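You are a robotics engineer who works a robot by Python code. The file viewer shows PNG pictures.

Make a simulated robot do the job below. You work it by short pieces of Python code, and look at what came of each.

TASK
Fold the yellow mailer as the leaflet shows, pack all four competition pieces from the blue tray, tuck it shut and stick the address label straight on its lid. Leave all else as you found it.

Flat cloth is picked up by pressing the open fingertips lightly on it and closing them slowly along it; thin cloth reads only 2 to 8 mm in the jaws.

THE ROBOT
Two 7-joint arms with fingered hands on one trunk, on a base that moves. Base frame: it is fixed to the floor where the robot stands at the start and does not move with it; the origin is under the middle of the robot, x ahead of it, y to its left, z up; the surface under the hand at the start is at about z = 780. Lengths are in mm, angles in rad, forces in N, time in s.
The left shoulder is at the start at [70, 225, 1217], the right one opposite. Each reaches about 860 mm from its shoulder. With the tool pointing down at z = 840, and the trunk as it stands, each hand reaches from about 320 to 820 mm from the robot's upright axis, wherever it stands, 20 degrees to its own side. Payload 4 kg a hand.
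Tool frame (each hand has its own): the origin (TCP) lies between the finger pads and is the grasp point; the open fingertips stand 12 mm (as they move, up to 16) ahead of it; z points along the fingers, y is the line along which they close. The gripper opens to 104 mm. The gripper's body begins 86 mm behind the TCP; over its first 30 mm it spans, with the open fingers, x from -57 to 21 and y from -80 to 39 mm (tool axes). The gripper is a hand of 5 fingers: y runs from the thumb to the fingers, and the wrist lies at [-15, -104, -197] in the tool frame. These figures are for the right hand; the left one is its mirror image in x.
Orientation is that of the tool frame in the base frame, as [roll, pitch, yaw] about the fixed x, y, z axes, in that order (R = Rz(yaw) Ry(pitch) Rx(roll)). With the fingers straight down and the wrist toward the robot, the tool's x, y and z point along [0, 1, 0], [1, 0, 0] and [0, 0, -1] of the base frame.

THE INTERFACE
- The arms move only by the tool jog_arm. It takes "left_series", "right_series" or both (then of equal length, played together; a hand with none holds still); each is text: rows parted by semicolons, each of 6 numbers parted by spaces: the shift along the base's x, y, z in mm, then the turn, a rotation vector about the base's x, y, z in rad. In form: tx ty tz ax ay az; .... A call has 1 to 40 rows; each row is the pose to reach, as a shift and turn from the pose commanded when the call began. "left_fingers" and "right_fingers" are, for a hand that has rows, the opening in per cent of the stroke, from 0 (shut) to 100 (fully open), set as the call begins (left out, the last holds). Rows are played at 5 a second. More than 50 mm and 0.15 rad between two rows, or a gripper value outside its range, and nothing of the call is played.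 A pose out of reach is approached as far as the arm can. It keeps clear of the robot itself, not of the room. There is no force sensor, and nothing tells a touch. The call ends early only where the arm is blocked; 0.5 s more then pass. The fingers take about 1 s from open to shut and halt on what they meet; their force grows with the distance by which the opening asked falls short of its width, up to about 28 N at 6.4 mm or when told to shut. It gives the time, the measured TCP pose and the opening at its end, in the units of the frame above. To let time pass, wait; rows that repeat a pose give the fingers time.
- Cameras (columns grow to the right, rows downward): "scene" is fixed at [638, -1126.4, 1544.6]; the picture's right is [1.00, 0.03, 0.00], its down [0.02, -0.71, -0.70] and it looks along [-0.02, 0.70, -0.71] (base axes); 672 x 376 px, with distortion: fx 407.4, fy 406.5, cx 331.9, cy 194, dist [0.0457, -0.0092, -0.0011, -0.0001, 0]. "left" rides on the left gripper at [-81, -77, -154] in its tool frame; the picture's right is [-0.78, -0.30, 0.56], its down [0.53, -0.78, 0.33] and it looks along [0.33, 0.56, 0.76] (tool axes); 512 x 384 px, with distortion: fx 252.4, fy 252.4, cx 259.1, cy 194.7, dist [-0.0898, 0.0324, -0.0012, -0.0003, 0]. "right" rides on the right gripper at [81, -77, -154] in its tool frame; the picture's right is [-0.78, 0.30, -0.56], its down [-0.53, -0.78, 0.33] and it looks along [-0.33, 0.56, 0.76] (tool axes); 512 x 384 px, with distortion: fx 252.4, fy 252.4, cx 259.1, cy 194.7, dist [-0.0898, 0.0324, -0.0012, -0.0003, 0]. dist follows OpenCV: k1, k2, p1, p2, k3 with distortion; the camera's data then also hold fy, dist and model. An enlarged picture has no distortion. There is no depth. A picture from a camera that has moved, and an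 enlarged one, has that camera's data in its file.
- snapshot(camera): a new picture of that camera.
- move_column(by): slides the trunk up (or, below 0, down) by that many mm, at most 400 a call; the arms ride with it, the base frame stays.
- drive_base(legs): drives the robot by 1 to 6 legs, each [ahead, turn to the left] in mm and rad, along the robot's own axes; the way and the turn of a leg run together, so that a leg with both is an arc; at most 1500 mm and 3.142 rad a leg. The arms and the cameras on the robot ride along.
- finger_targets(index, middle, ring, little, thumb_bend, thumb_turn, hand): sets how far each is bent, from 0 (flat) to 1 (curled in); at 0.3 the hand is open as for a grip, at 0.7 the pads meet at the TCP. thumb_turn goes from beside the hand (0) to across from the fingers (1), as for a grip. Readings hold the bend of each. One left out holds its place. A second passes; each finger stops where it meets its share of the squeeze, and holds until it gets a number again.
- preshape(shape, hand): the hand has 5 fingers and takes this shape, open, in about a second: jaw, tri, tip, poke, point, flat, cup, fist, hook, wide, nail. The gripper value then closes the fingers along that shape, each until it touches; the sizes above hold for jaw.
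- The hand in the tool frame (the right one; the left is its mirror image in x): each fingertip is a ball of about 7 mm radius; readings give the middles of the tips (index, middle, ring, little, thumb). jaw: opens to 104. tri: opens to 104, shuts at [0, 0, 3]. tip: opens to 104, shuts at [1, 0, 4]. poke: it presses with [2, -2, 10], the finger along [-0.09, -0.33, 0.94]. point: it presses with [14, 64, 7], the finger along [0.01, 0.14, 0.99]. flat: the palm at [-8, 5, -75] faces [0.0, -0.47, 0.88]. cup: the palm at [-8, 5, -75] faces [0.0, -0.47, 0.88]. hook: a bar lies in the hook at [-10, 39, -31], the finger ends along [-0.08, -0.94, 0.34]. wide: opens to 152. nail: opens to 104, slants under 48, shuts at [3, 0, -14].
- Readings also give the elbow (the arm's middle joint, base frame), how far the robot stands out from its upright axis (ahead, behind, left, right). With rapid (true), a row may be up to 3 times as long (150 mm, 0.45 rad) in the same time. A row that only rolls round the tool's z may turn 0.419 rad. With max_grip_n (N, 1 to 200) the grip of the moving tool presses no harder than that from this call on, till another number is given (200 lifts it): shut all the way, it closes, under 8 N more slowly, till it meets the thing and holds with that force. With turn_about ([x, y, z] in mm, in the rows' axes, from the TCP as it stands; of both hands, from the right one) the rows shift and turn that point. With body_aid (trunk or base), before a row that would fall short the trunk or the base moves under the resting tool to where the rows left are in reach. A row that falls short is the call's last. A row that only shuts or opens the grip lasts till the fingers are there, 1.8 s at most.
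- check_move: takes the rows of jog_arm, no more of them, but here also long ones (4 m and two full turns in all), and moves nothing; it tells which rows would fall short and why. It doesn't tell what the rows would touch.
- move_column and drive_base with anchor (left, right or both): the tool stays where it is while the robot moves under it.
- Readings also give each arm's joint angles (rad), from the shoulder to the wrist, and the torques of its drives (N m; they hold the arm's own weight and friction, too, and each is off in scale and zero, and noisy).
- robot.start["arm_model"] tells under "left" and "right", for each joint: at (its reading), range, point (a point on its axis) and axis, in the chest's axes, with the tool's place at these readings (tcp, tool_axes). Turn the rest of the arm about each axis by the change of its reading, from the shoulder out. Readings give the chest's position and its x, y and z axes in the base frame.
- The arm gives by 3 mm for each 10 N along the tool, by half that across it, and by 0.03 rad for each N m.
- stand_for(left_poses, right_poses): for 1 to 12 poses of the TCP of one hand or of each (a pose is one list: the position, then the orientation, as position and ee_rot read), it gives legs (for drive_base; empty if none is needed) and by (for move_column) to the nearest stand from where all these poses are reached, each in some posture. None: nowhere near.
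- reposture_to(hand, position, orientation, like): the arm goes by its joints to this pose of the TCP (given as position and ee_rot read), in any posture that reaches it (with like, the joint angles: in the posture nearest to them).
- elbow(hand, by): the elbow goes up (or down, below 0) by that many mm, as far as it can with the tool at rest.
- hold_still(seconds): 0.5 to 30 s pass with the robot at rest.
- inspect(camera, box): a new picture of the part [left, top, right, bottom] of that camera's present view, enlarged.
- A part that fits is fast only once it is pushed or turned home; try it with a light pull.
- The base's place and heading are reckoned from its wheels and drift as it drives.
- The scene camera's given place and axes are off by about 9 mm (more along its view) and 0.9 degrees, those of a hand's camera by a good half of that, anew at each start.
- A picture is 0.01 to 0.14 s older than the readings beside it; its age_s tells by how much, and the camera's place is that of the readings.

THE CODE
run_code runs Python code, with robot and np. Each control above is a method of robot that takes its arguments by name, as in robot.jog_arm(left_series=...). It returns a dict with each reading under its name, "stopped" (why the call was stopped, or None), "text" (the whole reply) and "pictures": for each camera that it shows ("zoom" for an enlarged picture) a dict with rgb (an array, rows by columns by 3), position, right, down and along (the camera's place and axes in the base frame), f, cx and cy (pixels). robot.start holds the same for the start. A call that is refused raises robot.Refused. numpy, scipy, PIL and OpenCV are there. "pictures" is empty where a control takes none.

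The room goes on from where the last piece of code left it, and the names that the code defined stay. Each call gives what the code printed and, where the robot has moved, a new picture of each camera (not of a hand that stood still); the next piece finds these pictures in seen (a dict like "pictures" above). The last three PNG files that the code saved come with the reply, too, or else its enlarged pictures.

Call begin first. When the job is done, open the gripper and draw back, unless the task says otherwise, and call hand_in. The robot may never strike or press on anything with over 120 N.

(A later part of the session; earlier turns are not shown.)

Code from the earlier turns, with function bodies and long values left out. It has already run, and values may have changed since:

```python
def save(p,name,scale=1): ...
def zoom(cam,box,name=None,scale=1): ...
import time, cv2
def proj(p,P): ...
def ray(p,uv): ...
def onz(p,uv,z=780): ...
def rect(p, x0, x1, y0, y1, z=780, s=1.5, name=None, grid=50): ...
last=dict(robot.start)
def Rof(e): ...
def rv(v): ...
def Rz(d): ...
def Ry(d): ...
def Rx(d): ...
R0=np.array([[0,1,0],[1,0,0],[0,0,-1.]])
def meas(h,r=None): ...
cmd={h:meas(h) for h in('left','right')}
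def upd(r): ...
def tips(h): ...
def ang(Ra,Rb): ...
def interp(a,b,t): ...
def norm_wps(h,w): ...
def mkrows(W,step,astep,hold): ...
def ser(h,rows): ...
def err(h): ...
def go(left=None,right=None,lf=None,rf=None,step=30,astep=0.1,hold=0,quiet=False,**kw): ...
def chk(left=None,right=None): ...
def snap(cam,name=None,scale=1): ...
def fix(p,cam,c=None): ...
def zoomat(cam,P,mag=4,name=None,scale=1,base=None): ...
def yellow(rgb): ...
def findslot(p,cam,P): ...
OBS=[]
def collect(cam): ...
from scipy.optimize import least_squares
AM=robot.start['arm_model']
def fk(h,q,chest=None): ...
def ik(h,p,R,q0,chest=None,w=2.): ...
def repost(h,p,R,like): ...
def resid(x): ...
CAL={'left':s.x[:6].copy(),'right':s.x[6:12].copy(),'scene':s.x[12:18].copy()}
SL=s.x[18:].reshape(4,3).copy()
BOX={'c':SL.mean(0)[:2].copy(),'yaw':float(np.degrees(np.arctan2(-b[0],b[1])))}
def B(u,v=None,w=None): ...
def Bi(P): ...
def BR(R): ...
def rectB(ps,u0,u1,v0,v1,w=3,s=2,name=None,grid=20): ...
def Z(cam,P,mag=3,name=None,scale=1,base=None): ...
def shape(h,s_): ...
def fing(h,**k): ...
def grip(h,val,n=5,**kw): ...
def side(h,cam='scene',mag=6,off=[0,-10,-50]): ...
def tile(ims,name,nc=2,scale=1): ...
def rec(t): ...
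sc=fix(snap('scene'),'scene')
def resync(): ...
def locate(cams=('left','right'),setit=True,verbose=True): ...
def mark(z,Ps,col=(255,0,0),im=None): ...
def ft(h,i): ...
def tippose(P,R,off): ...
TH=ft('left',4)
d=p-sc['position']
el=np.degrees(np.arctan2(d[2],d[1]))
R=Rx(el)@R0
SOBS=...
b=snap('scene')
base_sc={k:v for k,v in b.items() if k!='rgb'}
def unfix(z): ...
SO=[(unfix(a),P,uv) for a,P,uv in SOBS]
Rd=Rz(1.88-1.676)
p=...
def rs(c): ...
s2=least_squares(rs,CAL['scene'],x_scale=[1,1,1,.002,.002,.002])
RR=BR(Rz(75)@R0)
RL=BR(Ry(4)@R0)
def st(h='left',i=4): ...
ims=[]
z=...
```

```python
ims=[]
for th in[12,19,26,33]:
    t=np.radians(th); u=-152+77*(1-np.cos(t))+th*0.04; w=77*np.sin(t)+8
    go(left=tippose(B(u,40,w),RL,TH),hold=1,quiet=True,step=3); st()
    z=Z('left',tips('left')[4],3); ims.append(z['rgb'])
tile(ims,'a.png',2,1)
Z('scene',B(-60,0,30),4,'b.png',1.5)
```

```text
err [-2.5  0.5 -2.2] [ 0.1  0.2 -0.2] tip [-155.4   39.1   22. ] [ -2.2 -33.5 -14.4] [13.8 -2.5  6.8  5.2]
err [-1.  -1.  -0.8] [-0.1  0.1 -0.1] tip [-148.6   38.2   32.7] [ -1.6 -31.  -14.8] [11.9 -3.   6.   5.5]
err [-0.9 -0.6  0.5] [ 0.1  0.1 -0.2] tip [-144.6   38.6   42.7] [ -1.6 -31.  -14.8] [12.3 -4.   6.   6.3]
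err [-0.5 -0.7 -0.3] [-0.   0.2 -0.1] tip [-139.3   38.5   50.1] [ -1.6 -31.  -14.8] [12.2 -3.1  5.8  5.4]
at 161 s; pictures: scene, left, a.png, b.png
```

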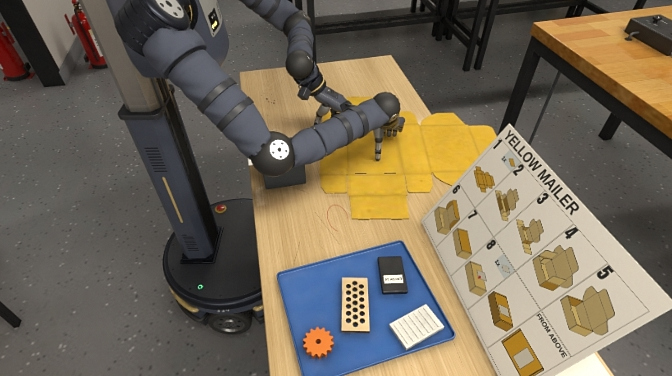

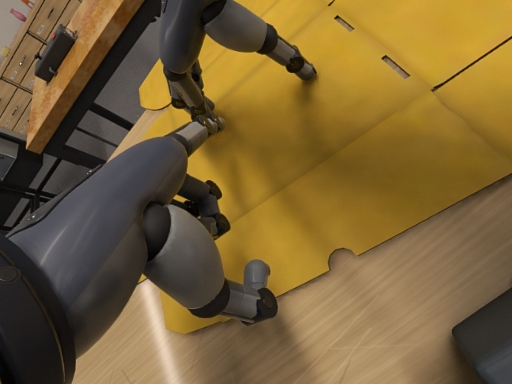

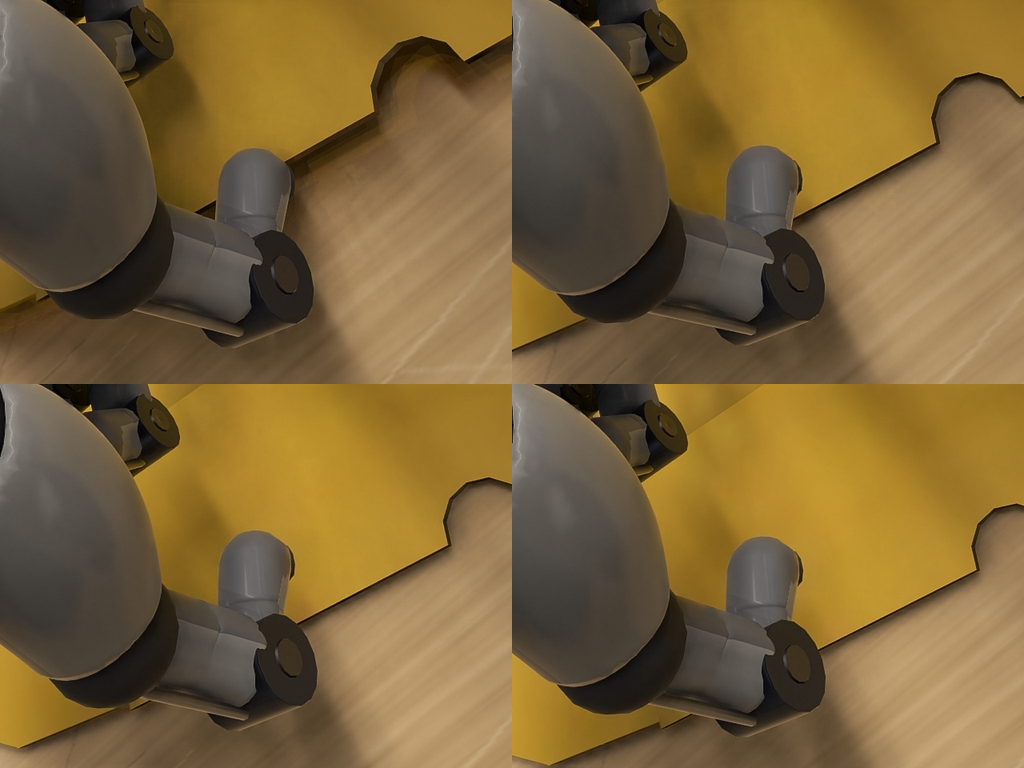

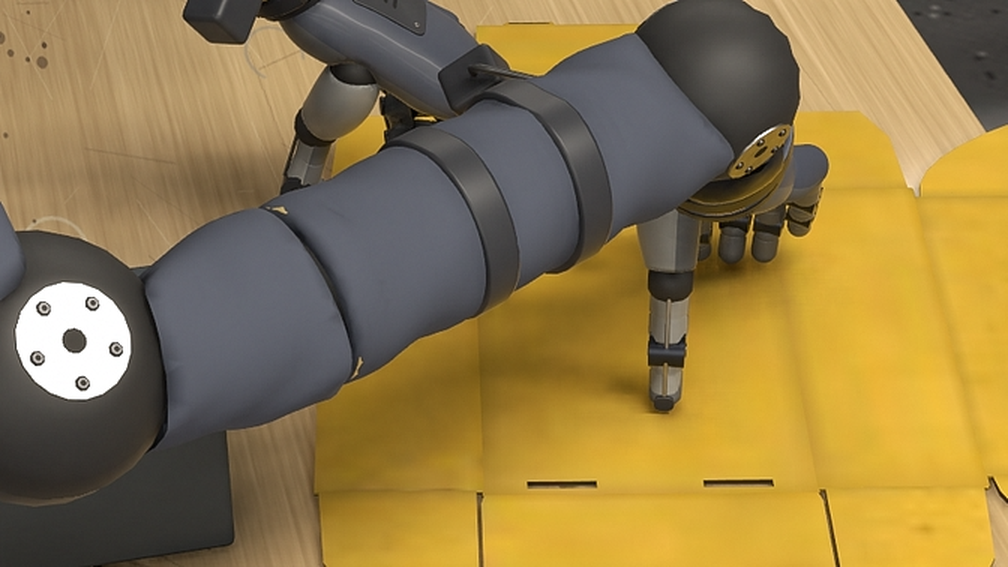

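```python
go(left=tippose(B(-175,90,70),RL,TH),right=(B(30,0,70),RR))
locate(('left',))
TH=ft('left',4); print(TH)
RR=BR(Rz(75)@R0)
go(right=[(B(30,25,70),RR),(B(30,25,20),RR)],hold=1)
go(right=[(B(30,25,6),RR)],step=5,hold=1); print(Bi(tips('right')))
locate(('left',))
NC=TH+np.array([0,5.5,8.5])
def nailpose(th,phi,v,pre,L=77,hu=-77,hw=0.0):
    t=np.radians(th); return tippose(B(hu-(L-pre)*np.cos(t),v,hw+(L-pre)*np.sin(t)),BR(Ry(phi)@R0),NC)
def ndown(u,w,v=90): return tippose(B(u,v,w),BR(Ry(3)@R0),NC)
go(left=[ndown(-163,15),ndown(-163,3)])
go(left=ndown(-163,-2.3),step=3,hold=1,quiet=True); st()
for u in[-156,-153,-151]:
    go(left=ndown(u,-2.3),step=3,hold=1,quiet=True); st()
ims=[Z('left',tips('left')[4],5)['rgb']]
for th,phi in[(2,1),(5,-4),(9,-12)]:
    go(left=nailpose(th,phi,90,3.5),step=3,astep=0.04,hold=1,quiet=True); st()
    ims.append(Z('left',tips('left')[4],5)['rgb'])
tile(ims,'a.png',2,1)
```

```text
left at [577.7 -63.  833.6] err [ 0.2 -0.9 -0.8] [-0.1  0.2 -0.1] w 113.9 elbow [469.9, 256.6, 997.4]
right at [ 755.2 -152.1  852.2] err [ 0.5 -2.2  1.2] [-0.  0. -0.] w 96.5 elbow [508.4, -456.4, 1017.6]
left 1 [ 5.5 -1.3  0. ]
left 3 [ 6.6 -2.4  0. ]
box [ 730.8 -152. ] 1.22 n 2
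[ -1.6 -31.  -14.8]
right at [ 759.7 -124.1  801.8] err [-0.5  2.2  0.8] [-0.   0.  -0.2] w 96.5 elbow [505.0, -424.8, 997.9]
right at [ 761.2 -125.1  793.1] err [1.  1.2 6.1] [ 0.9 -0.4 -0.2] w 95.3 elbow [505.7, -424.1, 997.1]
[[ 40.   82.4   9.7]
 [ 57.2  80.   10.2]
 [ 72.1  76.3  13.4]
 [ 87.1  69.9  32.1]
 [ 15.  -32.1  10.4]]
left 1 [-2.7  1.2  0. ]
left 3 [-2.4  1.2  0. ]
box [ 728.2 -150.8] 1.31 n 2
left at [587.1 -61.3 774.6] err [-1.2  1.  -1.8] [0.1 0.1 0. ] w 113.9 elbow [455.3, 260.0, 988.2]
err [-0.7 -0.2 -0.9] [ 0.2  0.1 -0.1] tip [-168.7   89.9    5.6] [ -1.6 -31.  -14.8] [10.  -1.   4.9  4.3]
err [-1.   0.1  1.7] [ 0.2  0.1 -0.1] tip [-162.    90.1    8.2] [ -1.6 -31.  -14.8] [10.5 -1.5  5.4  5. ]
err [-1.8 -0.8  0.6] [0.1 0.3 0. ] tip [-159.7   89.2    7.3] [ -1.6 -31.  -14.8] [10.2 -0.6  4.8  4.7]
err [-2.  -0.3  0.8] [0.1 0.3 0. ] tip [-157.8   91.1    6.7] [ -0.2 -30.8 -14.1] [10.4 -0.   5.   4.2]
err [-1.5  0.6  1.4] [0.2 0.2 0.1] tip [-158.3   91.3   11.6] [ -0.8 -32.1 -13.7] [11.6 -1.7  6.4  5.9]
err [-1.7  0.4  0.5] [-0.1  0.  -0.3] tip [-159.    91.5   13.8] [ -0.8 -32.1 -13.7] [11.3 -1.5  6.7  5.6]
err [-2.   0.6 -2.2] [-0.1  0.4 -0.3] tip [-158.8   91.    16.5] [ -1.5 -31.2 -14.7] [10.7 -1.7  5.8  6.1]
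at 179 s; pictures: scene, right, left, a.png
```

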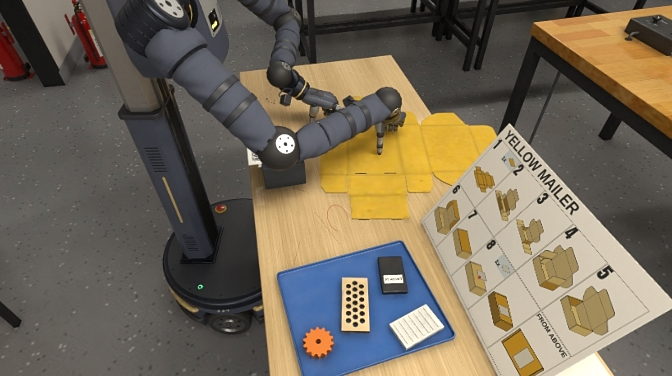

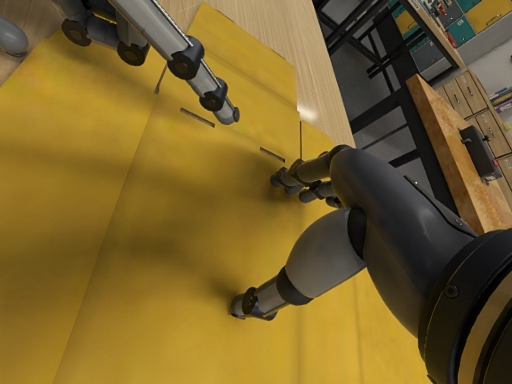

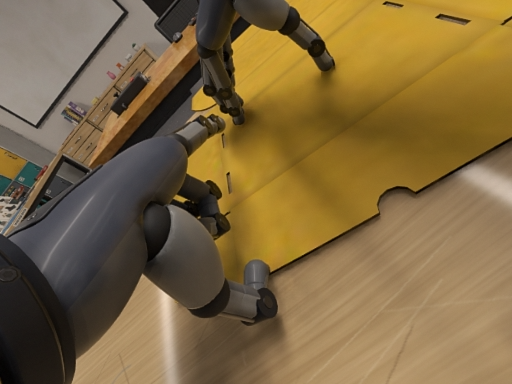

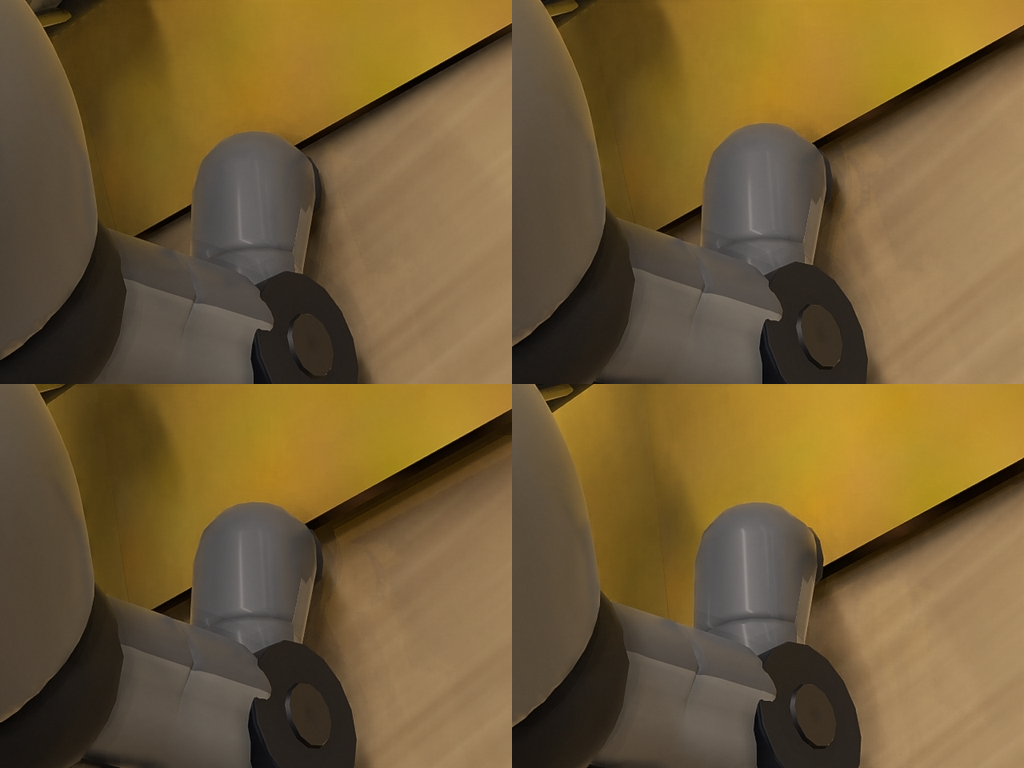

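```python
go(left=[ndown(-166,20),ndown(-163,3)])
go(left=ndown(-163,-2.5),step=3,hold=1,quiet=True); st()
go(left=ndown(-152,-2.5),step=3,quiet=True); st()
seq=[(-1.5,3,5),(2,2,5.5),(7,-4,6),(13,-11,6),(20,-18,6),(28,-25,6),(36,-31,6),(45,-36,6)]
go(left=[nailpose(th,phi,90,pre) for th,phi,pre in seq],step=50,astep=0.149,quiet=True); st()
Z('left',tips('left')[4],2.5,'a.png',1.5)
```

```text
left at [588.4 -61.9 776.2] err [ 0.1  0.4 -0.2] [-0.   0.1 -0.2] w 113.7 elbow [458.1, 261.8, 989.5]
err [-0.8  0.3  1.1] [-0.   0.1  0. ] tip [-169.    90.5    7.4] [ -1.5 -31.2 -14.7] [ 9.9 -1.1  4.7  4.3]
err [0.  0.3 1.1] [-0.1  0.2 -0.2] tip [-157.6   91.4    6.7] [ -0.6 -31.6 -14. ] [10.1 -1.4  5.3  3.8]
err [ 0.5  1.5 -1.7] [ 0.1 -0.1 -0. ] tip [-135.9   92.2   52.4] [ -1.  -30.7 -15. ] [ 8.9 -2.4  5.4  6.5]
at 187 s; pictures: scene, right, left, a.png
```

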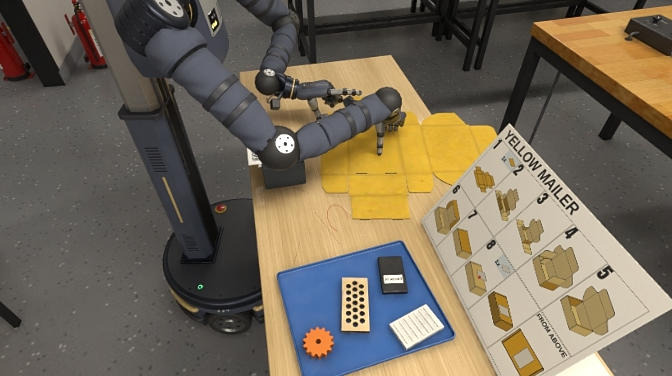

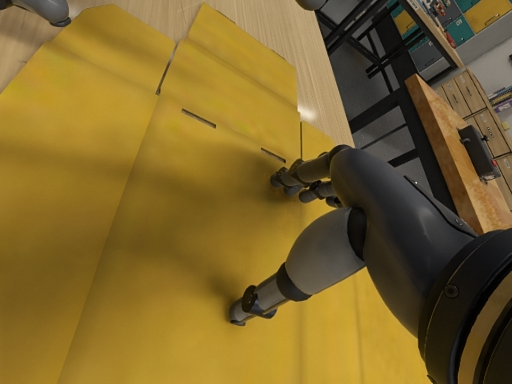

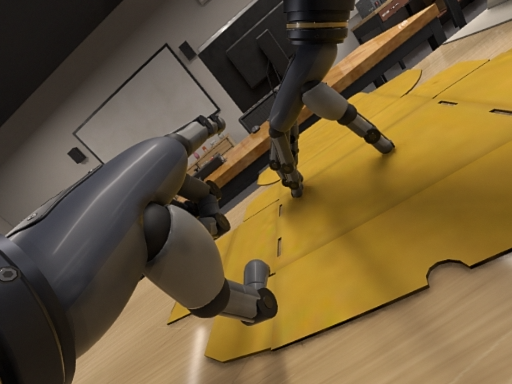

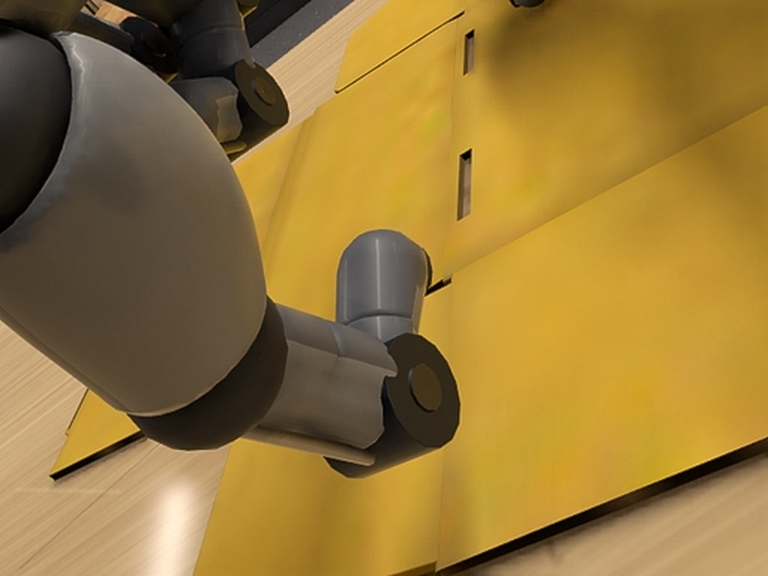

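```python
from matplotlib.path import Path as MPath
```

```text
Traceback (most recent call last):
  File "code32", line 2, in <module>
    from matplotlib.path import Path as MPath
ModuleNotFoundError: No module named 'matplotlib'
at 187 s; pictures: none, as the robot has not moved
```

```python
go(left=[tippose(B(-150,110,110),BR(Ry(-20)@R0),TH),(B(-60,200,160),BR(Rz(-30)@R0))],right=[(B(30,25,60),RR),(B(-20,-130,160),BR(Rz(40)@R0))],hold=2)
locate()
HW=1.0
PAN={'base':(None,None,None,[(-77,-121),(77,-121),(77,121),(-77,121)]),
 'front':('base',(-77,0),(0,1),[(-77,-119),(-77,119),(-154,119),(-154,11),(-143,0),(-154,-11),(-154,-119)]),
 'back':('base',(77,0),(0,-1),[(77,-119),(155,-119),(155,119),(77,119)]),
 'lid':('back',(155,0),(0,-1),[(155,-111),(305,-111),(305,111),(155,111)]),
 'flap':('lid',(305,0),(0,-1),[(305,-105),(362,-105),(373,-99),(378,-86),(378,86),(373,99),(362,105),(305,105)])}
for n,s_ in(('L',1),('R',-1)):
    m=lambda pts:[(a,b*s_) for a,b in pts]
    PAN['fe'+n]=('front',(0,119*s_),(s_,0),m([(-79,119),(-79,186),(-83,190),(-136,190),(-149,165),(-152,119)]))
    PAN['be'+n]=('back',(0,119*s_),(s_,0),m([(80,119),(80,186),(84,190),(136,190),(149,165),(153,119)]))
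    PAN['side'+n]=('base',(0,121*s_),(s_,0),m([(-78,121),(78,121),(78,200),(-78,200)]))
    PAN['sp'+n]=('side'+n,(0,200*s_),(s_,0),m([(-74,200),(74,200),(74,206),(-74,206)]))
    PAN['in'+n]=('sp'+n,(0,206*s_),(s_,0),m([(-74,206),(74,206),(71,282),(55,282),(53,285),(28,285),(26,282),(-26,282),(-28,285),(-53,285),(-55,282),(-71,282)]))
    PAN['wing'+n]=('lid',(0,111*s_),(s_,0),m([(157,111),(160,125),(172,143),(192,161),(220,179),(276,179),(299,111)]))
ANG={k:0. for k in PAN}
def xf(n,A):
    par,h,ax,_=PAN[n]
    if par is None: return np.eye(3),np.zeros(3)
    Rp,tp=xf(par,A); h=np.array([h[0],h[1],HW]); R=rv(np.array([ax[0],ax[1],0.])*np.radians(A[n]))
    return Rp@R,Rp@(h-R@h)+tp
def PP(n,uv,A=None,off=0):
    A=ANG if A is None else {**ANG,**A}; R,t=xf(n,A); uv=np.asarray(uv,float)
    q=np.concatenate([uv,np.full(uv.shape[:-1]+(1,),HW+off)],-1); return q@R.T+t
def overlay(z,A=None,names=None,scale=1,im=None,col=(255,0,0)):
    im=z['rgb'].copy() if im is None else im
    if scale!=1: im=cv2.resize(im,None,fx=scale,fy=scale,interpolation=cv2.INTER_CUBIC)
    for n in names or PAN:
        P=B(PP(n,PAN[n][3],A)); P=np.concatenate([np.linspace(P[i],P[(i+1)%len(P)],8) for i in range(len(P))])
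        ok=((P-z['position'])@z['along'])>30
        uv=(proj(z,P)+.5)*scale-.5
        for i in range(len(P)-1):
            if ok[i] and ok[i+1] and np.abs(uv[i:i+2]).max()<4000: cv2.line(im,tuple(np.int32(uv[i]*8)),tuple(np.int32(uv[i+1]*8)),col,1,cv2.LINE_AA,3)
    return im
def pdist(n,Q,A=None):
    A_=ANG if A is None else {**ANG,**A}; R,t=xf(n,A_); q=(Q-t)@R; poly=np.array(PAN[n][3],np.float32)
    d=np.array([max(0,-cv2.pointPolygonTest(poly,(float(a),float(b)),True)) for a,b in q[:,:2]])
    return np.hypot(d,q[:,2]-HW)-1.5,q[:,2]-HW
MCP=np.array([[9,31,-90],[-10,35,-88],[-27,31,-90],[-43,20,-95.]]); LEN=[(50,28,18),(53,30,18),(50,28,18),(40,23,17)]
def handsph(h,T=None):
    T=np.array(last[h+'_fingertips'] if T is None else T,float).copy(); sg=np.array([1 if h=='right' else -1,1,1]); T=T*sg
    S=[]
    for i,nm in enumerate(['index','middle','ring','little']):
        d=T[i]-MCP[i]; D=np.hypot(d[1],d[2]); a,b,c=LEN[i]
        ks=np.linspace(0,2,100); e=a+b*np.exp(1j*ks)+c*np.exp(1.8j*ks); k=np.argmin(abs(abs(e)-D)); r=np.exp(1j*(np.arctan2(d[2],d[1])-np.angle(e[k])))
        J=[0,a*r,(a+b*np.exp(1j*ks[k]))*r]; J=[MCP[i]+[d[0]*f,j.real,j.imag] for j,f in zip(np.array(J,complex),(0,.5,.8))]+[T[i]]
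        for k in range(3):
            for f in np.linspace(0,1,4)[1:]: S.append((J[k]+(J[k+1]-J[k])*f,(9,8,7.5)[k],nm+str(k)))
    c0=np.array([-2,-37,-105.]); d=T[4]-c0; D=np.linalg.norm(d); a,b,c=50,37,24
    ks=np.linspace(0,2,100); e=a+b*np.exp(.4j*ks)+c*np.exp(1.4j*ks); k=np.argmin(abs(abs(e)-D)); r=np.exp(-1j*np.angle(e[k]))
    e1=d/D; e2=np.array([0,1.,0])-e1*e1[1]; e2/=np.linalg.norm(e2)
    J=[c0+e1*j.real+e2*j.imag for j in np.array([0,a*r,(a+b*np.exp(.4j*ks[k]))*r],complex)]+[T[4]]
    for k in range(3):
        for f in np.linspace(0,1,4)[1:]: S.append((J[k]+(J[k+1]-J[k])*f,(14,9.5,8)[k],'thumb'+str(k)))
    for x in(3,-17,-37):
        for y,z_ in((20,-97),(0,-107),(-22,-118),(-44,-130)): S.append((np.array([x,y,z_]),20,'palm'))
    S+=[(np.array([-15,-71,-153]),42,'flange'),(np.array([-15,-104,-197]),48,'wrist'),(np.array([86,-85,-165]),27,'cam')]
    return np.array([s_[0]*sg for s_ in S]),np.array([s_[1] for s_ in S]),[s_[2] for s_ in S]
def clear(h,pose,A=None,T=None,thr=12,names=None,other=None):
    C,r,nm=handsph(h,T); Q=Bi(pose[0]+C@pose[1].T); out=[]
    for n in names or PAN:
        d,sd=pdist(n,Q,A); d=d-r; i=np.argmin(d)
        if d[i]<thr: out.append('%s:%s %.0f%s'%(n,nm[i],d[i],'+' if sd[i]>0 else '-'))
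    d=Q[:,2]+1-r; i=np.argmin(d)
    if d[i]<thr: out.append('table:%s %.0f'%(nm[i],d[i]))
    if other is not None:
        oh='left' if h=='right' else 'right'; C2,r2,nm2=handsph(oh,other[1]); Q2=Bi(other[0][0]+C2@other[0][1].T)
        D=np.linalg.norm(Q[:,None]-Q2[None],axis=2)-r[:,None]-r2[None]; i,j=np.unravel_index(D.argmin(),D.shape)
        if D[i,j]<40: out.append('HAND %s-%s %.0f'%(nm[i],nm2[j],D[i,j]))
    return ' | '.join(out)
def drawhand(z,h,pose=None,T=None,im=None,scale=1):
    im=z['rgb'].copy() if im is None else im; pose=pose or meas(h); C,r,nm=handsph(h,T); P=pose[0]+C@pose[1].T
    for p_,r_ in zip(P,r):
        d=(p_-z['position'])@z['along']
        if d>40:
            u,v=proj(z,p_)*scale
            if abs(u)<4000 and abs(v)<4000: cv2.circle(im,(int(u),int(v)),int(r_*z['f']/d*scale),(0,255,0),1,cv2.LINE_AA)
    return im
z=Z('scene',B(0,0,120),2); im=overlay(z,scale=2); drawhand(z,'left',im=im,scale=2); drawhand(z,'right',im=im,scale=2); tile([im],'a.png',1)
tile([overlay(fix(snap(c),c),scale=1.5) for c in('left','right')],'b.png')
```

```text
left at [664.6  49.6 941.1] err [1.  1.8 0.1] [-0.   0.1 -0.1] w 113.7 elbow [439.7, 388.6, 1139.1]
right at [ 712.3 -280.6  941.5] err [1.1 0.6 0.5] [ 0.1 -0.1 -0.3] w 98.0 elbow [432.7, -572.7, 1052.6]
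left 0 [ 3.3 -0.8  0. ]
left 1 [ 3.2 -0.6  0. ]
left 2 [ 2.6 -0.6  0. ]
left 3 [ 2.8 -0.4  0. ]
right 0 [ 3.8 -1.4  0. ]
right 1 [ 3.9 -1.3  0. ]
right 2 [ 3.9 -1.3  0. ]
right 3 [ 3.8 -1.3  0. ]
box [ 731.6 -151.7] 1.24 n 8
at 189 s; pictures: scene, right, left, a.png, b.png
```

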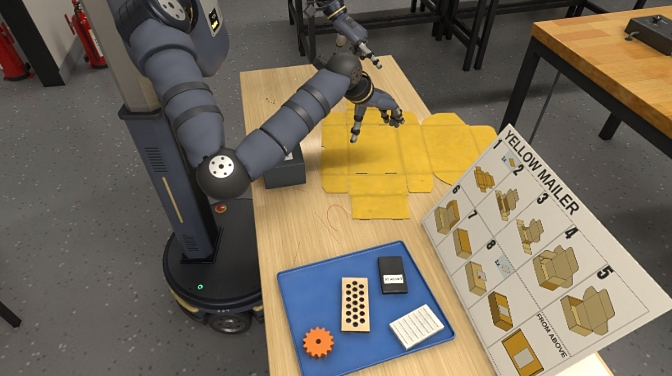

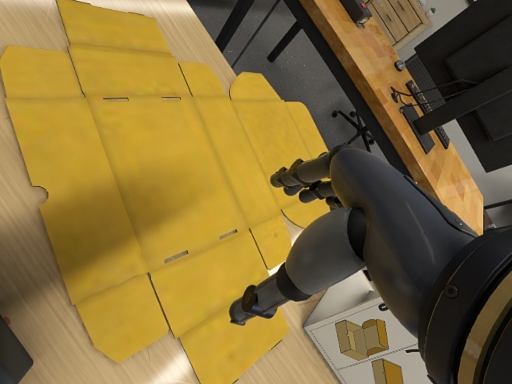

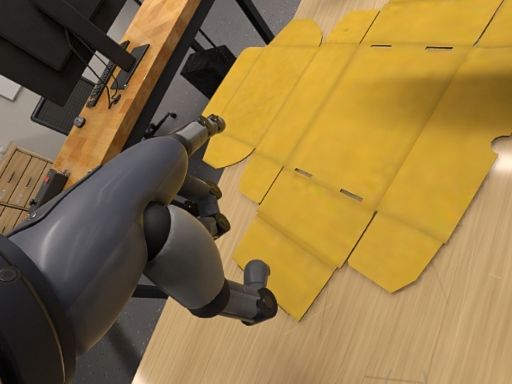

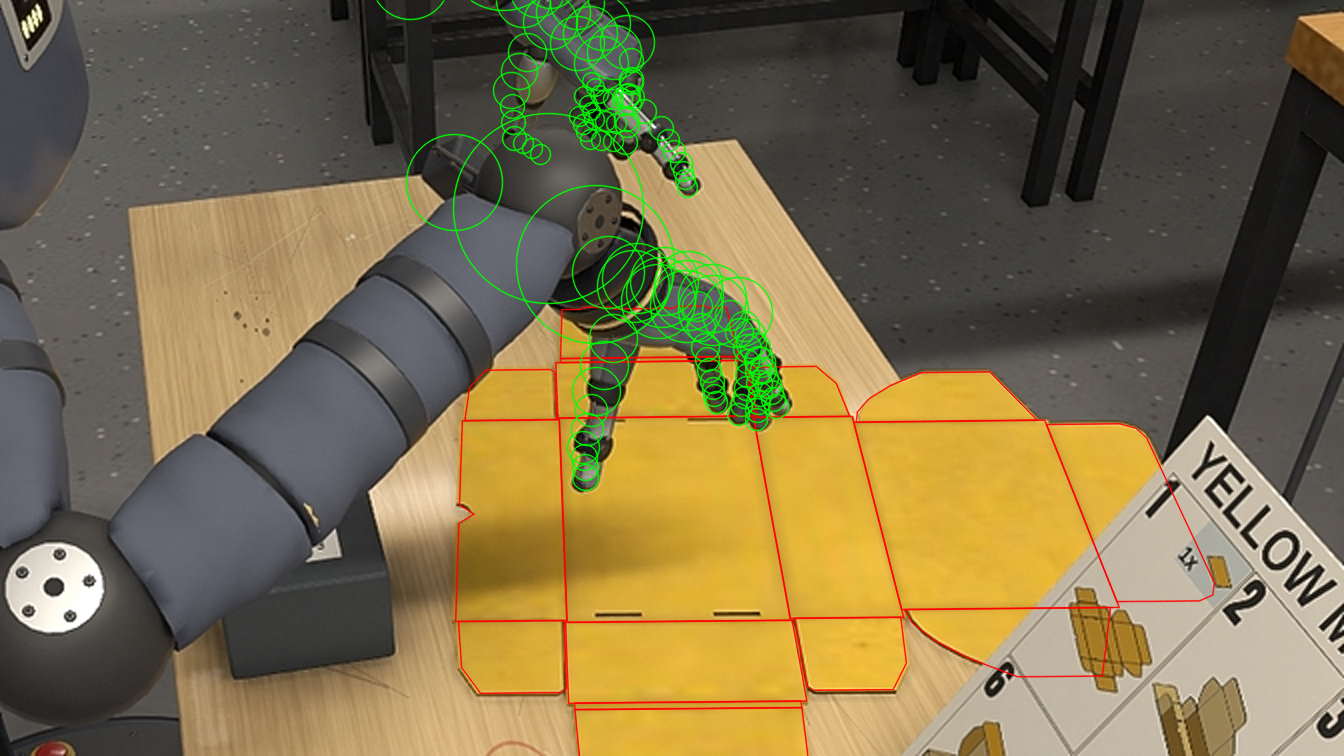

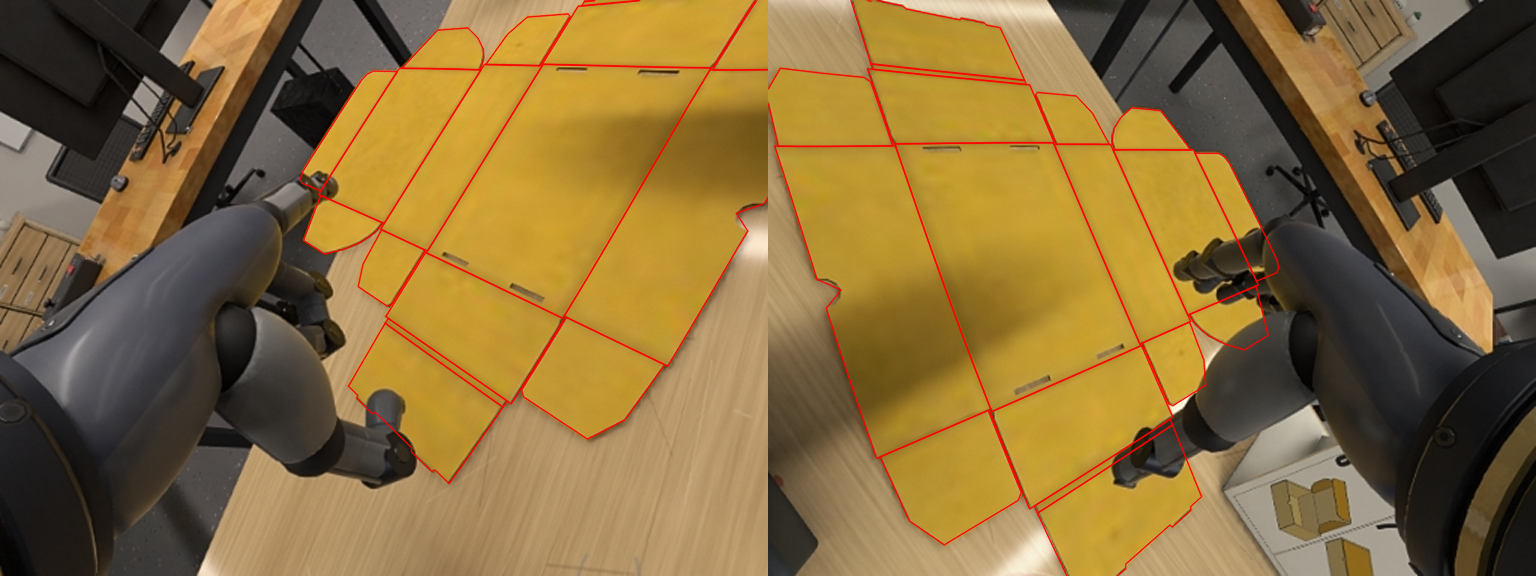

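```python
def wait(t=1.0): return upd(robot.hold_still(seconds=t))
shape('left','point'); wait(1); fing('left',index=0.0); wait(1)
print(last['left_fingertips'],last['left_bend'])
PEG=np.array(last['left_fingertips']); IT=PEG[0].copy()
p=fix(snap('left'),'left')
rectB([p],100,400,-20,330,w=-1,s=2.5,name='a.png')
qn=np.array(last['left_joint angles'])
for yaw,pit in[(-45,-10),(-45,-20),(-60,-20),(-30,-15)]:
    R=BR(Rz(yaw)@Ry(pit)@R0); pose=tippose(B(262,150,-25),R,IT)
    print(yaw,pit,clear('left',pose),chk(left=pose).split('\n')[0][:330])
```

```text
[[-11.7, 95.3, -25.3], [8.9, -6.7, -57.5], [24.9, -10.1, -63.6], [37.4, -9.9, -67.1], [-18.2, 31.7, -27.9]] [0.0, 1.0, 1.0, 1.0, 0.99, 0.87]
-45 -10 wingL:index1 -6- | table:thumb2 -40 left hand would fall short: row 1 (row 1: the arm is stretched; short by 26.0 mm and 0.017 rad; the last pose is in reach with the trunk moved by -200.0 mm; with body_aid the robot looks for a place from which the rows are in reach)
-45 -20 wingL:index1 -9- | table:thumb1 -55 left hand would fall short: row 1 (row 1: the arm is stretched; short by 36.0 mm and 0.035 rad; the last pose is in reach with the trunk moved by -200.0 mm; with body_aid the robot looks for a place from which the rows are in reach)
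-60 -20 wingL:index1 -9- | table:thumb1 -55 left hand would fall short: row 1 (row 1: the arm is stretched; short by 77.0 mm and 0.122 rad; the last pose is in reach with the trunk moved by -250.0 mm; with body_aid the robot looks for a place from which the rows are in reach)
-30 -15 wingL:index1 -8+ | table:thumb1 -48 every row is in reach
at 195 s; pictures: scene, left, a.png
```

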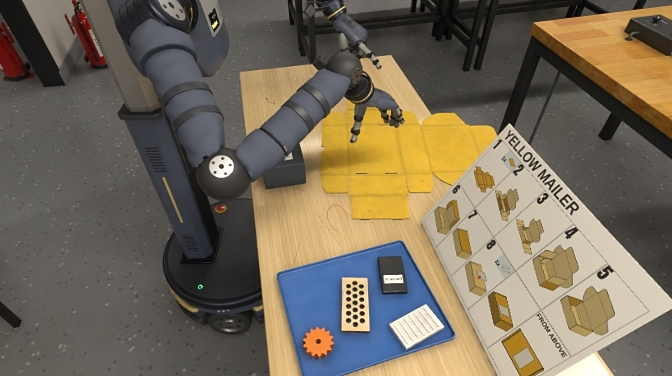

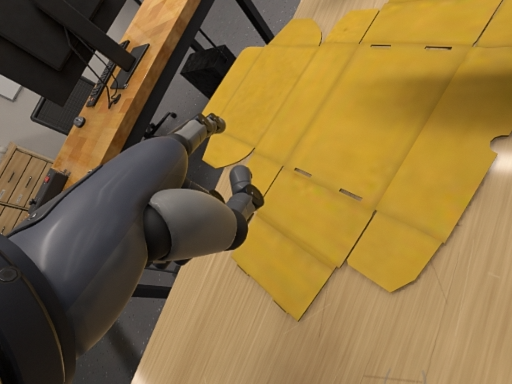

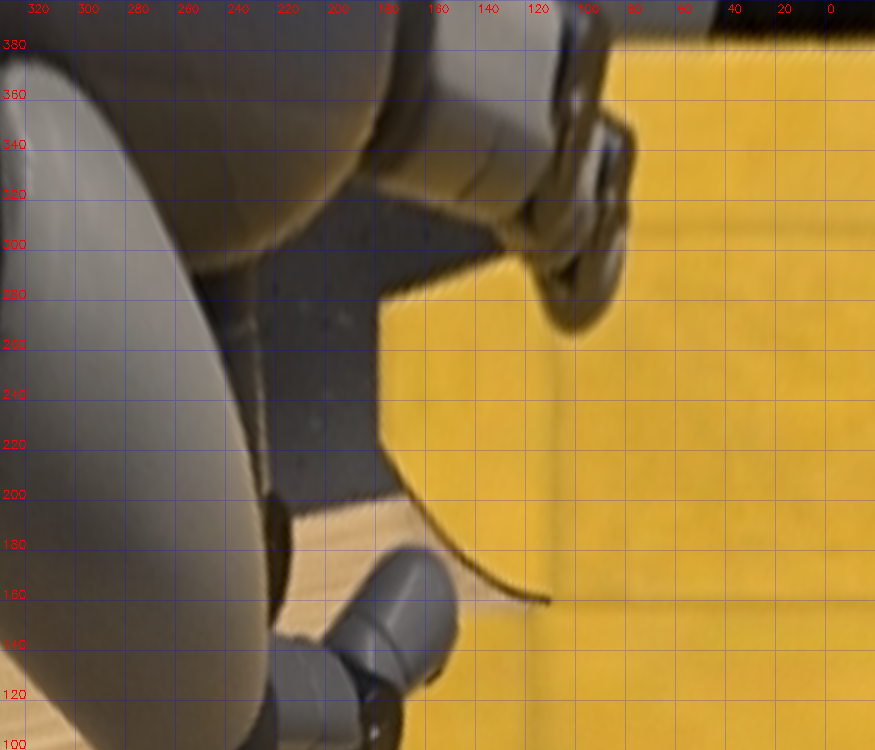

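```python
def tclear(h,pose,T=None):
    C,r,nm=handsph(h,T); P=pose[0]+C@pose[1].T; Q=Bi(P)
    e=(P[:,:2]-B(202,172,0)[:2])@np.array([0.975,0.223]); d=np.hypot(np.maximum(e,0),np.maximum(Q[:,2]+1,0))-r; i=d.argmin(); return '%s %.0f'%(nm[i],d[i])
def chestat(dx=0,dz=0):
    c=np.array(last['chest position']); Rc=np.array(last['chest axes']).T; return c+Rc[:,0]*dx+[0,0,dz],Rc
def arc(P,th,hu=77,sg=-1):
    h=np.array([hu,0,HW]); return Ry(sg*th)@(np.array(P,float)-h)+h
for dx,dz in[(100,-60),(100,-120),(70,-120)]:
  print(dx,dz)
  q=qn
  for th,yaw,pit in[(0,-70,-15),(30,-70,-15),(60,-80,-15),(90,-85,-15),(120,-85,-15)]:
    R=BR(Rz(yaw)@Ry(pit)@R0); P=arc([258,155,-24 if th==0 else -14],th); pose=tippose(B(P),R,IT)
    q,e=ik('left',*pose,q,chestat(dx,dz)); 
    with np.printoptions(precision=2): print(th,clear('left',pose,{'back':th},names=['wingL','lid','flap','beL']),'|',tclear('left',pose),round(e,1),q,fk('left',q,chestat(dx,dz))[2][3].round())
```

```text
100 -60
0 wingL:index1 -7+ | table:thumb1 -47 | thumb0 23 0.6 [ 1.18  0.28 -2.16  0.3   0.1   1.02  1.26] [ 657.  206. 1026.]
30 wingL:index1 -9- | thumb1 58 0.0 [ 1.54  0.55 -2.26  0.97  0.04  0.76  1.38] [ 649.  291. 1137.]
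60 wingL:index1 -7- | thumb1 128 0.0 [ 1.76  0.66 -2.32  1.21 -0.05  0.85  1.41] [ 626.  321. 1194.]
90 wingL:index1 5- | thumb1 159 0.0 [ 1.95  0.84 -2.41  1.58 -0.14  0.77  1.45] [ 578.  363. 1231.]
120 wingL:index2 6- | thumb1 143 0.0 [ 2.07  1.03 -2.55  1.94 -0.28  0.59  1.48] [ 523.  402. 1230.]
100 -120
0 wingL:index1 -7+ | table:thumb1 -47 | thumb0 23 0.2 [ 0.93  0.4  -0.72  0.7   1.69 -1.15 -1.4 ] [619. 245. 925.]
30 wingL:index1 -9- | thumb1 58 0.0 [ 0.96  0.56 -0.72  1.08  1.66 -1.21 -1.07] [604. 292. 945.]
60 wingL:index1 -7- | thumb1 128 0.0 [ 1.01  0.65 -0.7   1.27  1.76 -1.39 -1.03] [597. 317. 966.]
90 wingL:index1 5- | thumb1 159 0.0 [ 0.91  0.81 -0.64  1.61  1.85 -1.41 -0.9 ] [554. 359. 967.]
120 wingL:index2 6- | thumb1 143 0.0 [ 0.67  1.05 -0.57  1.98  1.91 -1.24 -0.83] [479. 405. 972.]
70 -120
0 wingL:index1 -7+ | table:thumb1 -47 | thumb0 23 1.4 [ 1.12  0.22 -0.64  0.2   1.65 -1.21 -1.65] [634. 189. 972.]
30 wingL:index1 -9- | thumb1 58 0.0 [ 1.03  0.45 -0.66  0.87  1.61 -1.27 -1.18] [599. 260. 955.]
60 wingL:index1 -7- | thumb1 128 0.0 [ 1.06  0.54 -0.65  1.08  1.69 -1.46 -1.1 ] [590. 288. 971.]
90 wingL:index1 5- | thumb1 159 0.0 [ 0.94  0.71 -0.59  1.47  1.78 -1.49 -0.95] [547. 333. 960.]
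120 wingL:index2 6- | thumb1 143 0.0 [ 0.69  0.92 -0.5   1.87  1.84 -1.36 -0.83] [474. 380. 948.]
at 195 s; pictures: none, as the robot has not moved
```

```python
go(left=(B(-140,200,300),BR(Rz(-40)@R0)),right=(B(-130,-130,290),BR(Rz(30)@R0)))
r=upd(robot.drive_base(legs=[[110,0]])); print(r['stopped'],r['robot x, y, heading'])
r=upd(robot.move_column(by=-100)); print(r['stopped'],r['chest position']); resync()
wait(0.5); resync()
locate()
for yaw in(-60,-70,-80):
  for pit in(-15,-25):
    R=BR(Rz(yaw)@Ry(pit)@R0); pose=tippose(B(260,158,-30),R,IT)
    print(yaw,pit,clear('left',pose,names=['wingL']),'|',tclear('left',pose),chk(left=[tippose(B(260,200,60),R,IT),pose]).split('\n')[0][:130])
snap('scene','a.png',1.5)
```

```text
left at [ 587.5   48.5 1080.5] err [ 0.2  3.2 -0.5] [-0.1 -0.1 -0.2] w 50.5 elbow [418.8, 410.7, 1202.8]
right at [ 605.1 -285.8 1071.7] err [ 0.6 -1.4  0.7] [ 0.3  0.1 -0. ] w 98.0 elbow [434.8, -603.3, 1103.7]
None [315.8, -106.1, 0.039]
None [313.6, -106.0, 1115.0]
left 0 [-0.7  0.9  0. ]
left 1 [-0.7  0.8  0. ]
left 2 [-0.3  1.1  0. ]
left 3 [-0.2  0.8  0. ]
right 0 [0.1 0.9 0. ]
right 1 [0.1 1.  0. ]
right 2 [0.1 1.  0. ]
right 3 [0.2 0.9 0. ]
box [ 731.4 -150.7] 1.3 n 8
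-60 -15 wingL:index1 -6- | table:thumb1 -53 | thumb0 6 every row is in reach
-60 -25 wingL:index1 -1- | table:thumb1 -67 | flange -20 every row is in reach
-70 -15 wingL:index1 -6- | table:thumb1 -53 | thumb0 25 every row is in reach
-70 -25 wingL:index1 0- | table:thumb1 -67 | cam -6 every row is in reach
-80 -15 wingL:index1 -5- | table:thumb1 -53 | cam 32 left hand would fall short: row 2 (row 2: the arm is stretched; short by 46.0 mm and 0.0 rad; the last pose is in reach with the t
-80 -25 wingL:index1 1- | table:thumb1 -67 | cam -6 left hand would fall short: row 1, 2 (row 1: the arm is stretched; short by 6.0 mm and 0.017 rad; the last pose is in reach with t
at 200 s; pictures: scene, right, left, a.png
```

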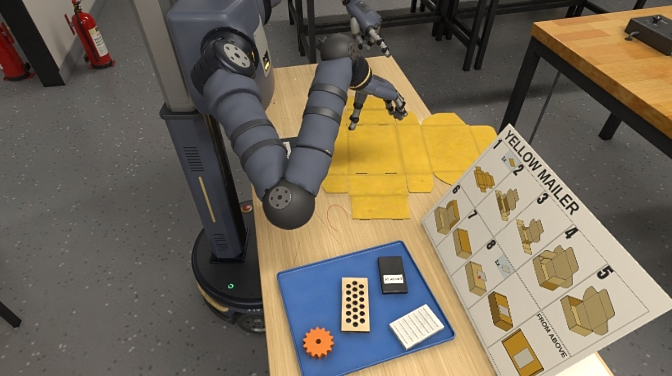

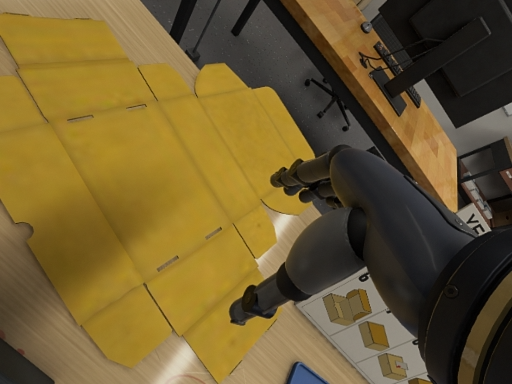

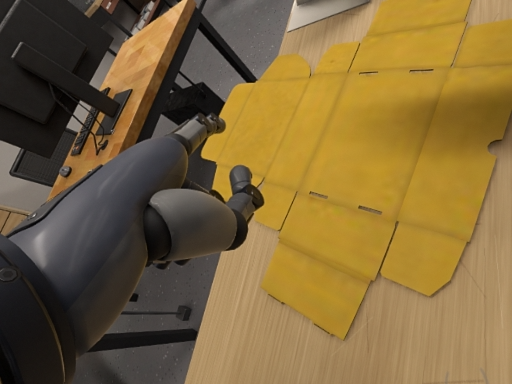

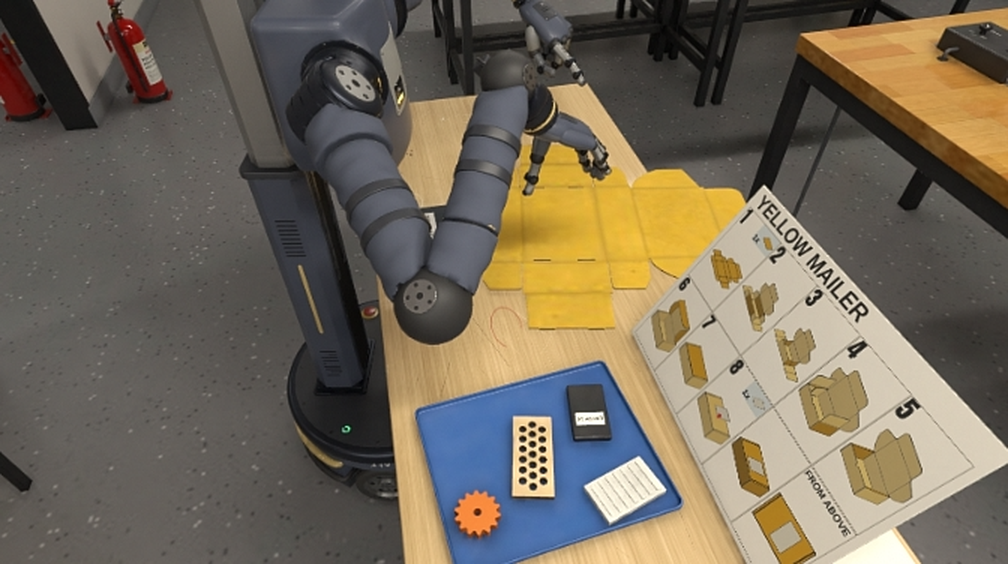

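```python
def elb(h): return np.array(last[h+'_elbow'])
RR=BR(Rz(20)@R0)
print(chk(right=[(B(-25,-40,60),RR),(B(-25,-40,9),RR)]).split('\n')[0])
go(right=[(B(-25,-40,100),RR),(B(-25,-40,40),RR)],rf=40,hold=3)
go(right=[(B(-25,-40,18),RR)],hold=1)
go(right=[(B(-25,-40,9),RR)],step=4,hold=1); print(Bi(tips('right')),last['chest position'])
for a in(90,110,120,130): print(a,clear('right',meas('right'),{'back':a},names=['back','lid','flap','wingR','wingL'],thr=30))
RP=BR(Rz(-70)@Ry(-15)@R0)
go(left=[tippose(B(200,215,130),RP,IT),tippose(B(260,205,60),RP,IT),tippose(B(260,205,0),RP,IT)],hold=1)
print(Bi(tips('left')))
z=fix(snap('left'),'left'); tile([overlay(z,scale=2)],'a.png',1)
```

```text
every row is in reach
right at [ 712.4 -238.7  927.6] err [  5.1 -47.4 106.6] [0.1 0.3 5.3] w 49.1 elbow [574.8, -563.7, 970.0]
right at [ 711.2 -239.7  906.1] err [  3.9 -48.4 107.1] [0.2 0.2 5.3] w 40.2 elbow [558.7, -568.7, 962.7]
right at [ 714.  -239.   897.4] err [  6.7 -47.7 107.4] [0.1 0.3 5.3] w 41.1 elbow [553.1, -570.7, 957.8]
[[   1.7  -70.8  112.7]
 [  10.5  -85.4  111.8]
 [  18.8  -99.4  116.4]
 [  25.9 -112.5  128. ]
 [ -46.2 -100.8  114.6]] [314.0, -105.9, 1115.0]
90 
110 lid:palm -20+ | flap:palm -19+ | wingR:little1 -9-
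120 lid:index2 -9+ | flap:palm -17- | wingR:ring2 5-
130 lid:thumb1 -10+ | flap:thumb0 -3- | wingR:thumb0 -9-
left at [964.6 146.  732.1] err [-2.   2.   0.2] [ 0.   0.1 -0. ] w 50.5 elbow [624.3, 290.9, 974.7]
[[258.1 207.    0.1]
 [241.  314.4   4.9]
 [254.4 324.5   9.9]
 [265.9 329.4  13.3]
 [230.8 263.1 -13.8]]
at 207 s; pictures: scene, right, left, a.png
```

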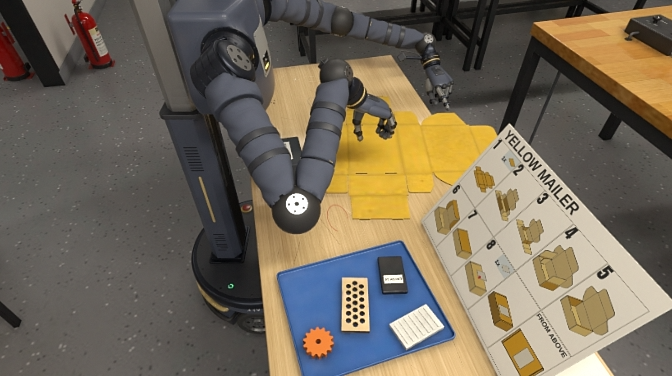

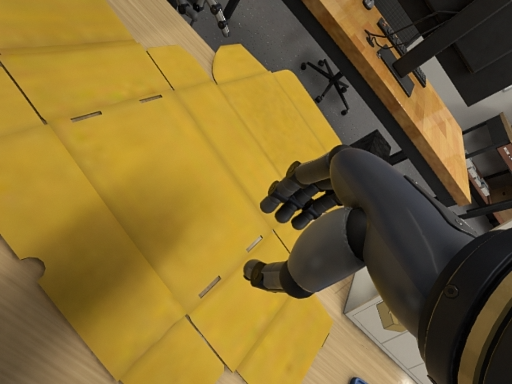

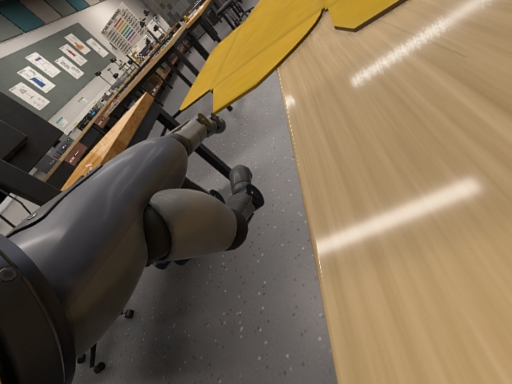

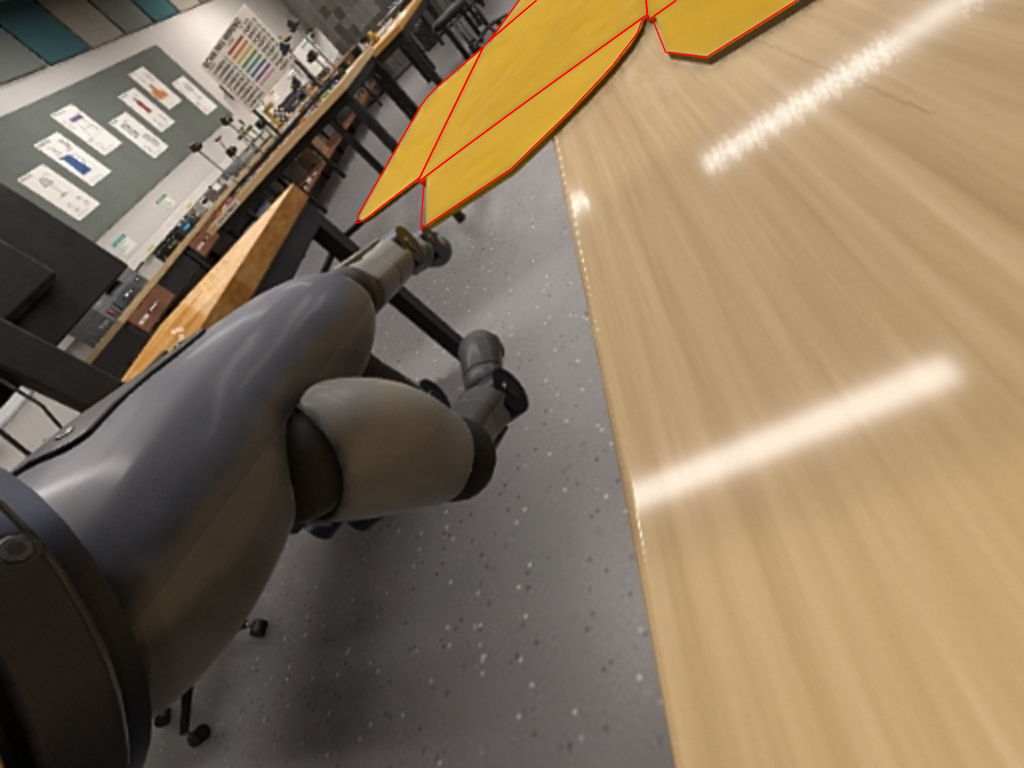

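```python
def go(left=None,right=None,lf=None,rf=None,step=30,astep=0.1,hold=0,quiet=False,tol=14,**kw):
    W={h:norm_wps(h,w) for h,w in(('left',left),('right',right)) if w is not None}
    rows=mkrows(W,step,astep,hold); n=len(next(iter(rows.values())))
    for i in range(0,n,40):
        a=dict(kw)
        for h in W: a[h+'_series']=ser(h,rows[h][i:i+40])
        if i==0:
            if lf is not None: a['left_fingers']=lf
            if rf is not None: a['right_fingers']=rf
        r=upd(robot.jog_arm(**a))
        for h in W: cmd[h]=rows[h][i:i+40][-1]
        head=r['text'].split('t: ')[0].strip()
        bad=[h for h in W if np.linalg.norm(err(h)[0])>tol or np.linalg.norm(err(h)[1])>4]
        if head: print('MSG:',head[:600])
        if r['stopped'] or bad:
            print('HALT:',r['stopped'],bad,[l for l in r['text'].split('\n') if 'short' in l or 'block' in l])
            for h in W:
                print(h,'wanted',Bi(cmd[h][0]),'is',Bi(meas(h)[0]),last[h+'_joint angles']); cmd[h]=meas(h)
            raise RuntimeError('stopped')
    if not quiet:
        for h in W: print(h,'B',Bi(meas(h)[0]),'err',*err(h),'w',last[h+'_width'],'elbow',last[h+'_elbow'])
    return r
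def chk2(left=None,right=None,step=30,astep=0.1):
    W={h:norm_wps(h,w) for h,w in(('left',left),('right',right)) if w is not None}
    rows=mkrows(W,step,astep,0); n=len(next(iter(rows.values())))
    idx=np.unique(np.round(np.linspace(0,n-1,min(n,40))).astype(int))
    r=robot.check_move(**{h+'_series':ser(h,[rows[h][i] for i in idx]) for h in W})
    return ' '.join(l for l in r['text'].split('\n') if 'fingertips' not in l)[:420]
cmd['right']=meas('right')
print(last['right_joint angles'],AM['right']['range'])
print(chk2(right=[(B(-25,-90,40),RR),(B(-25,-40,30),RR),(B(-25,-40,9),RR)]))
print(chk2(right=[(B(-10,-60,30),RR),(B(-10,-60,9),RR)]))
```

```text
[0.71, 0.885, -0.712, 2.51, 0.857, -1.602, 0.787] [[-1.15192, 2.96706], [-0.40143, 2.56563], [-2.56563, 2.56563], [0.03491, 2.51327], [-2.86234, 2.86234], [-2.00713, 2.00713], [-3.00197, 3.00197]]
every row is in reach
every row is in reach
at 207 s; pictures: scene
```

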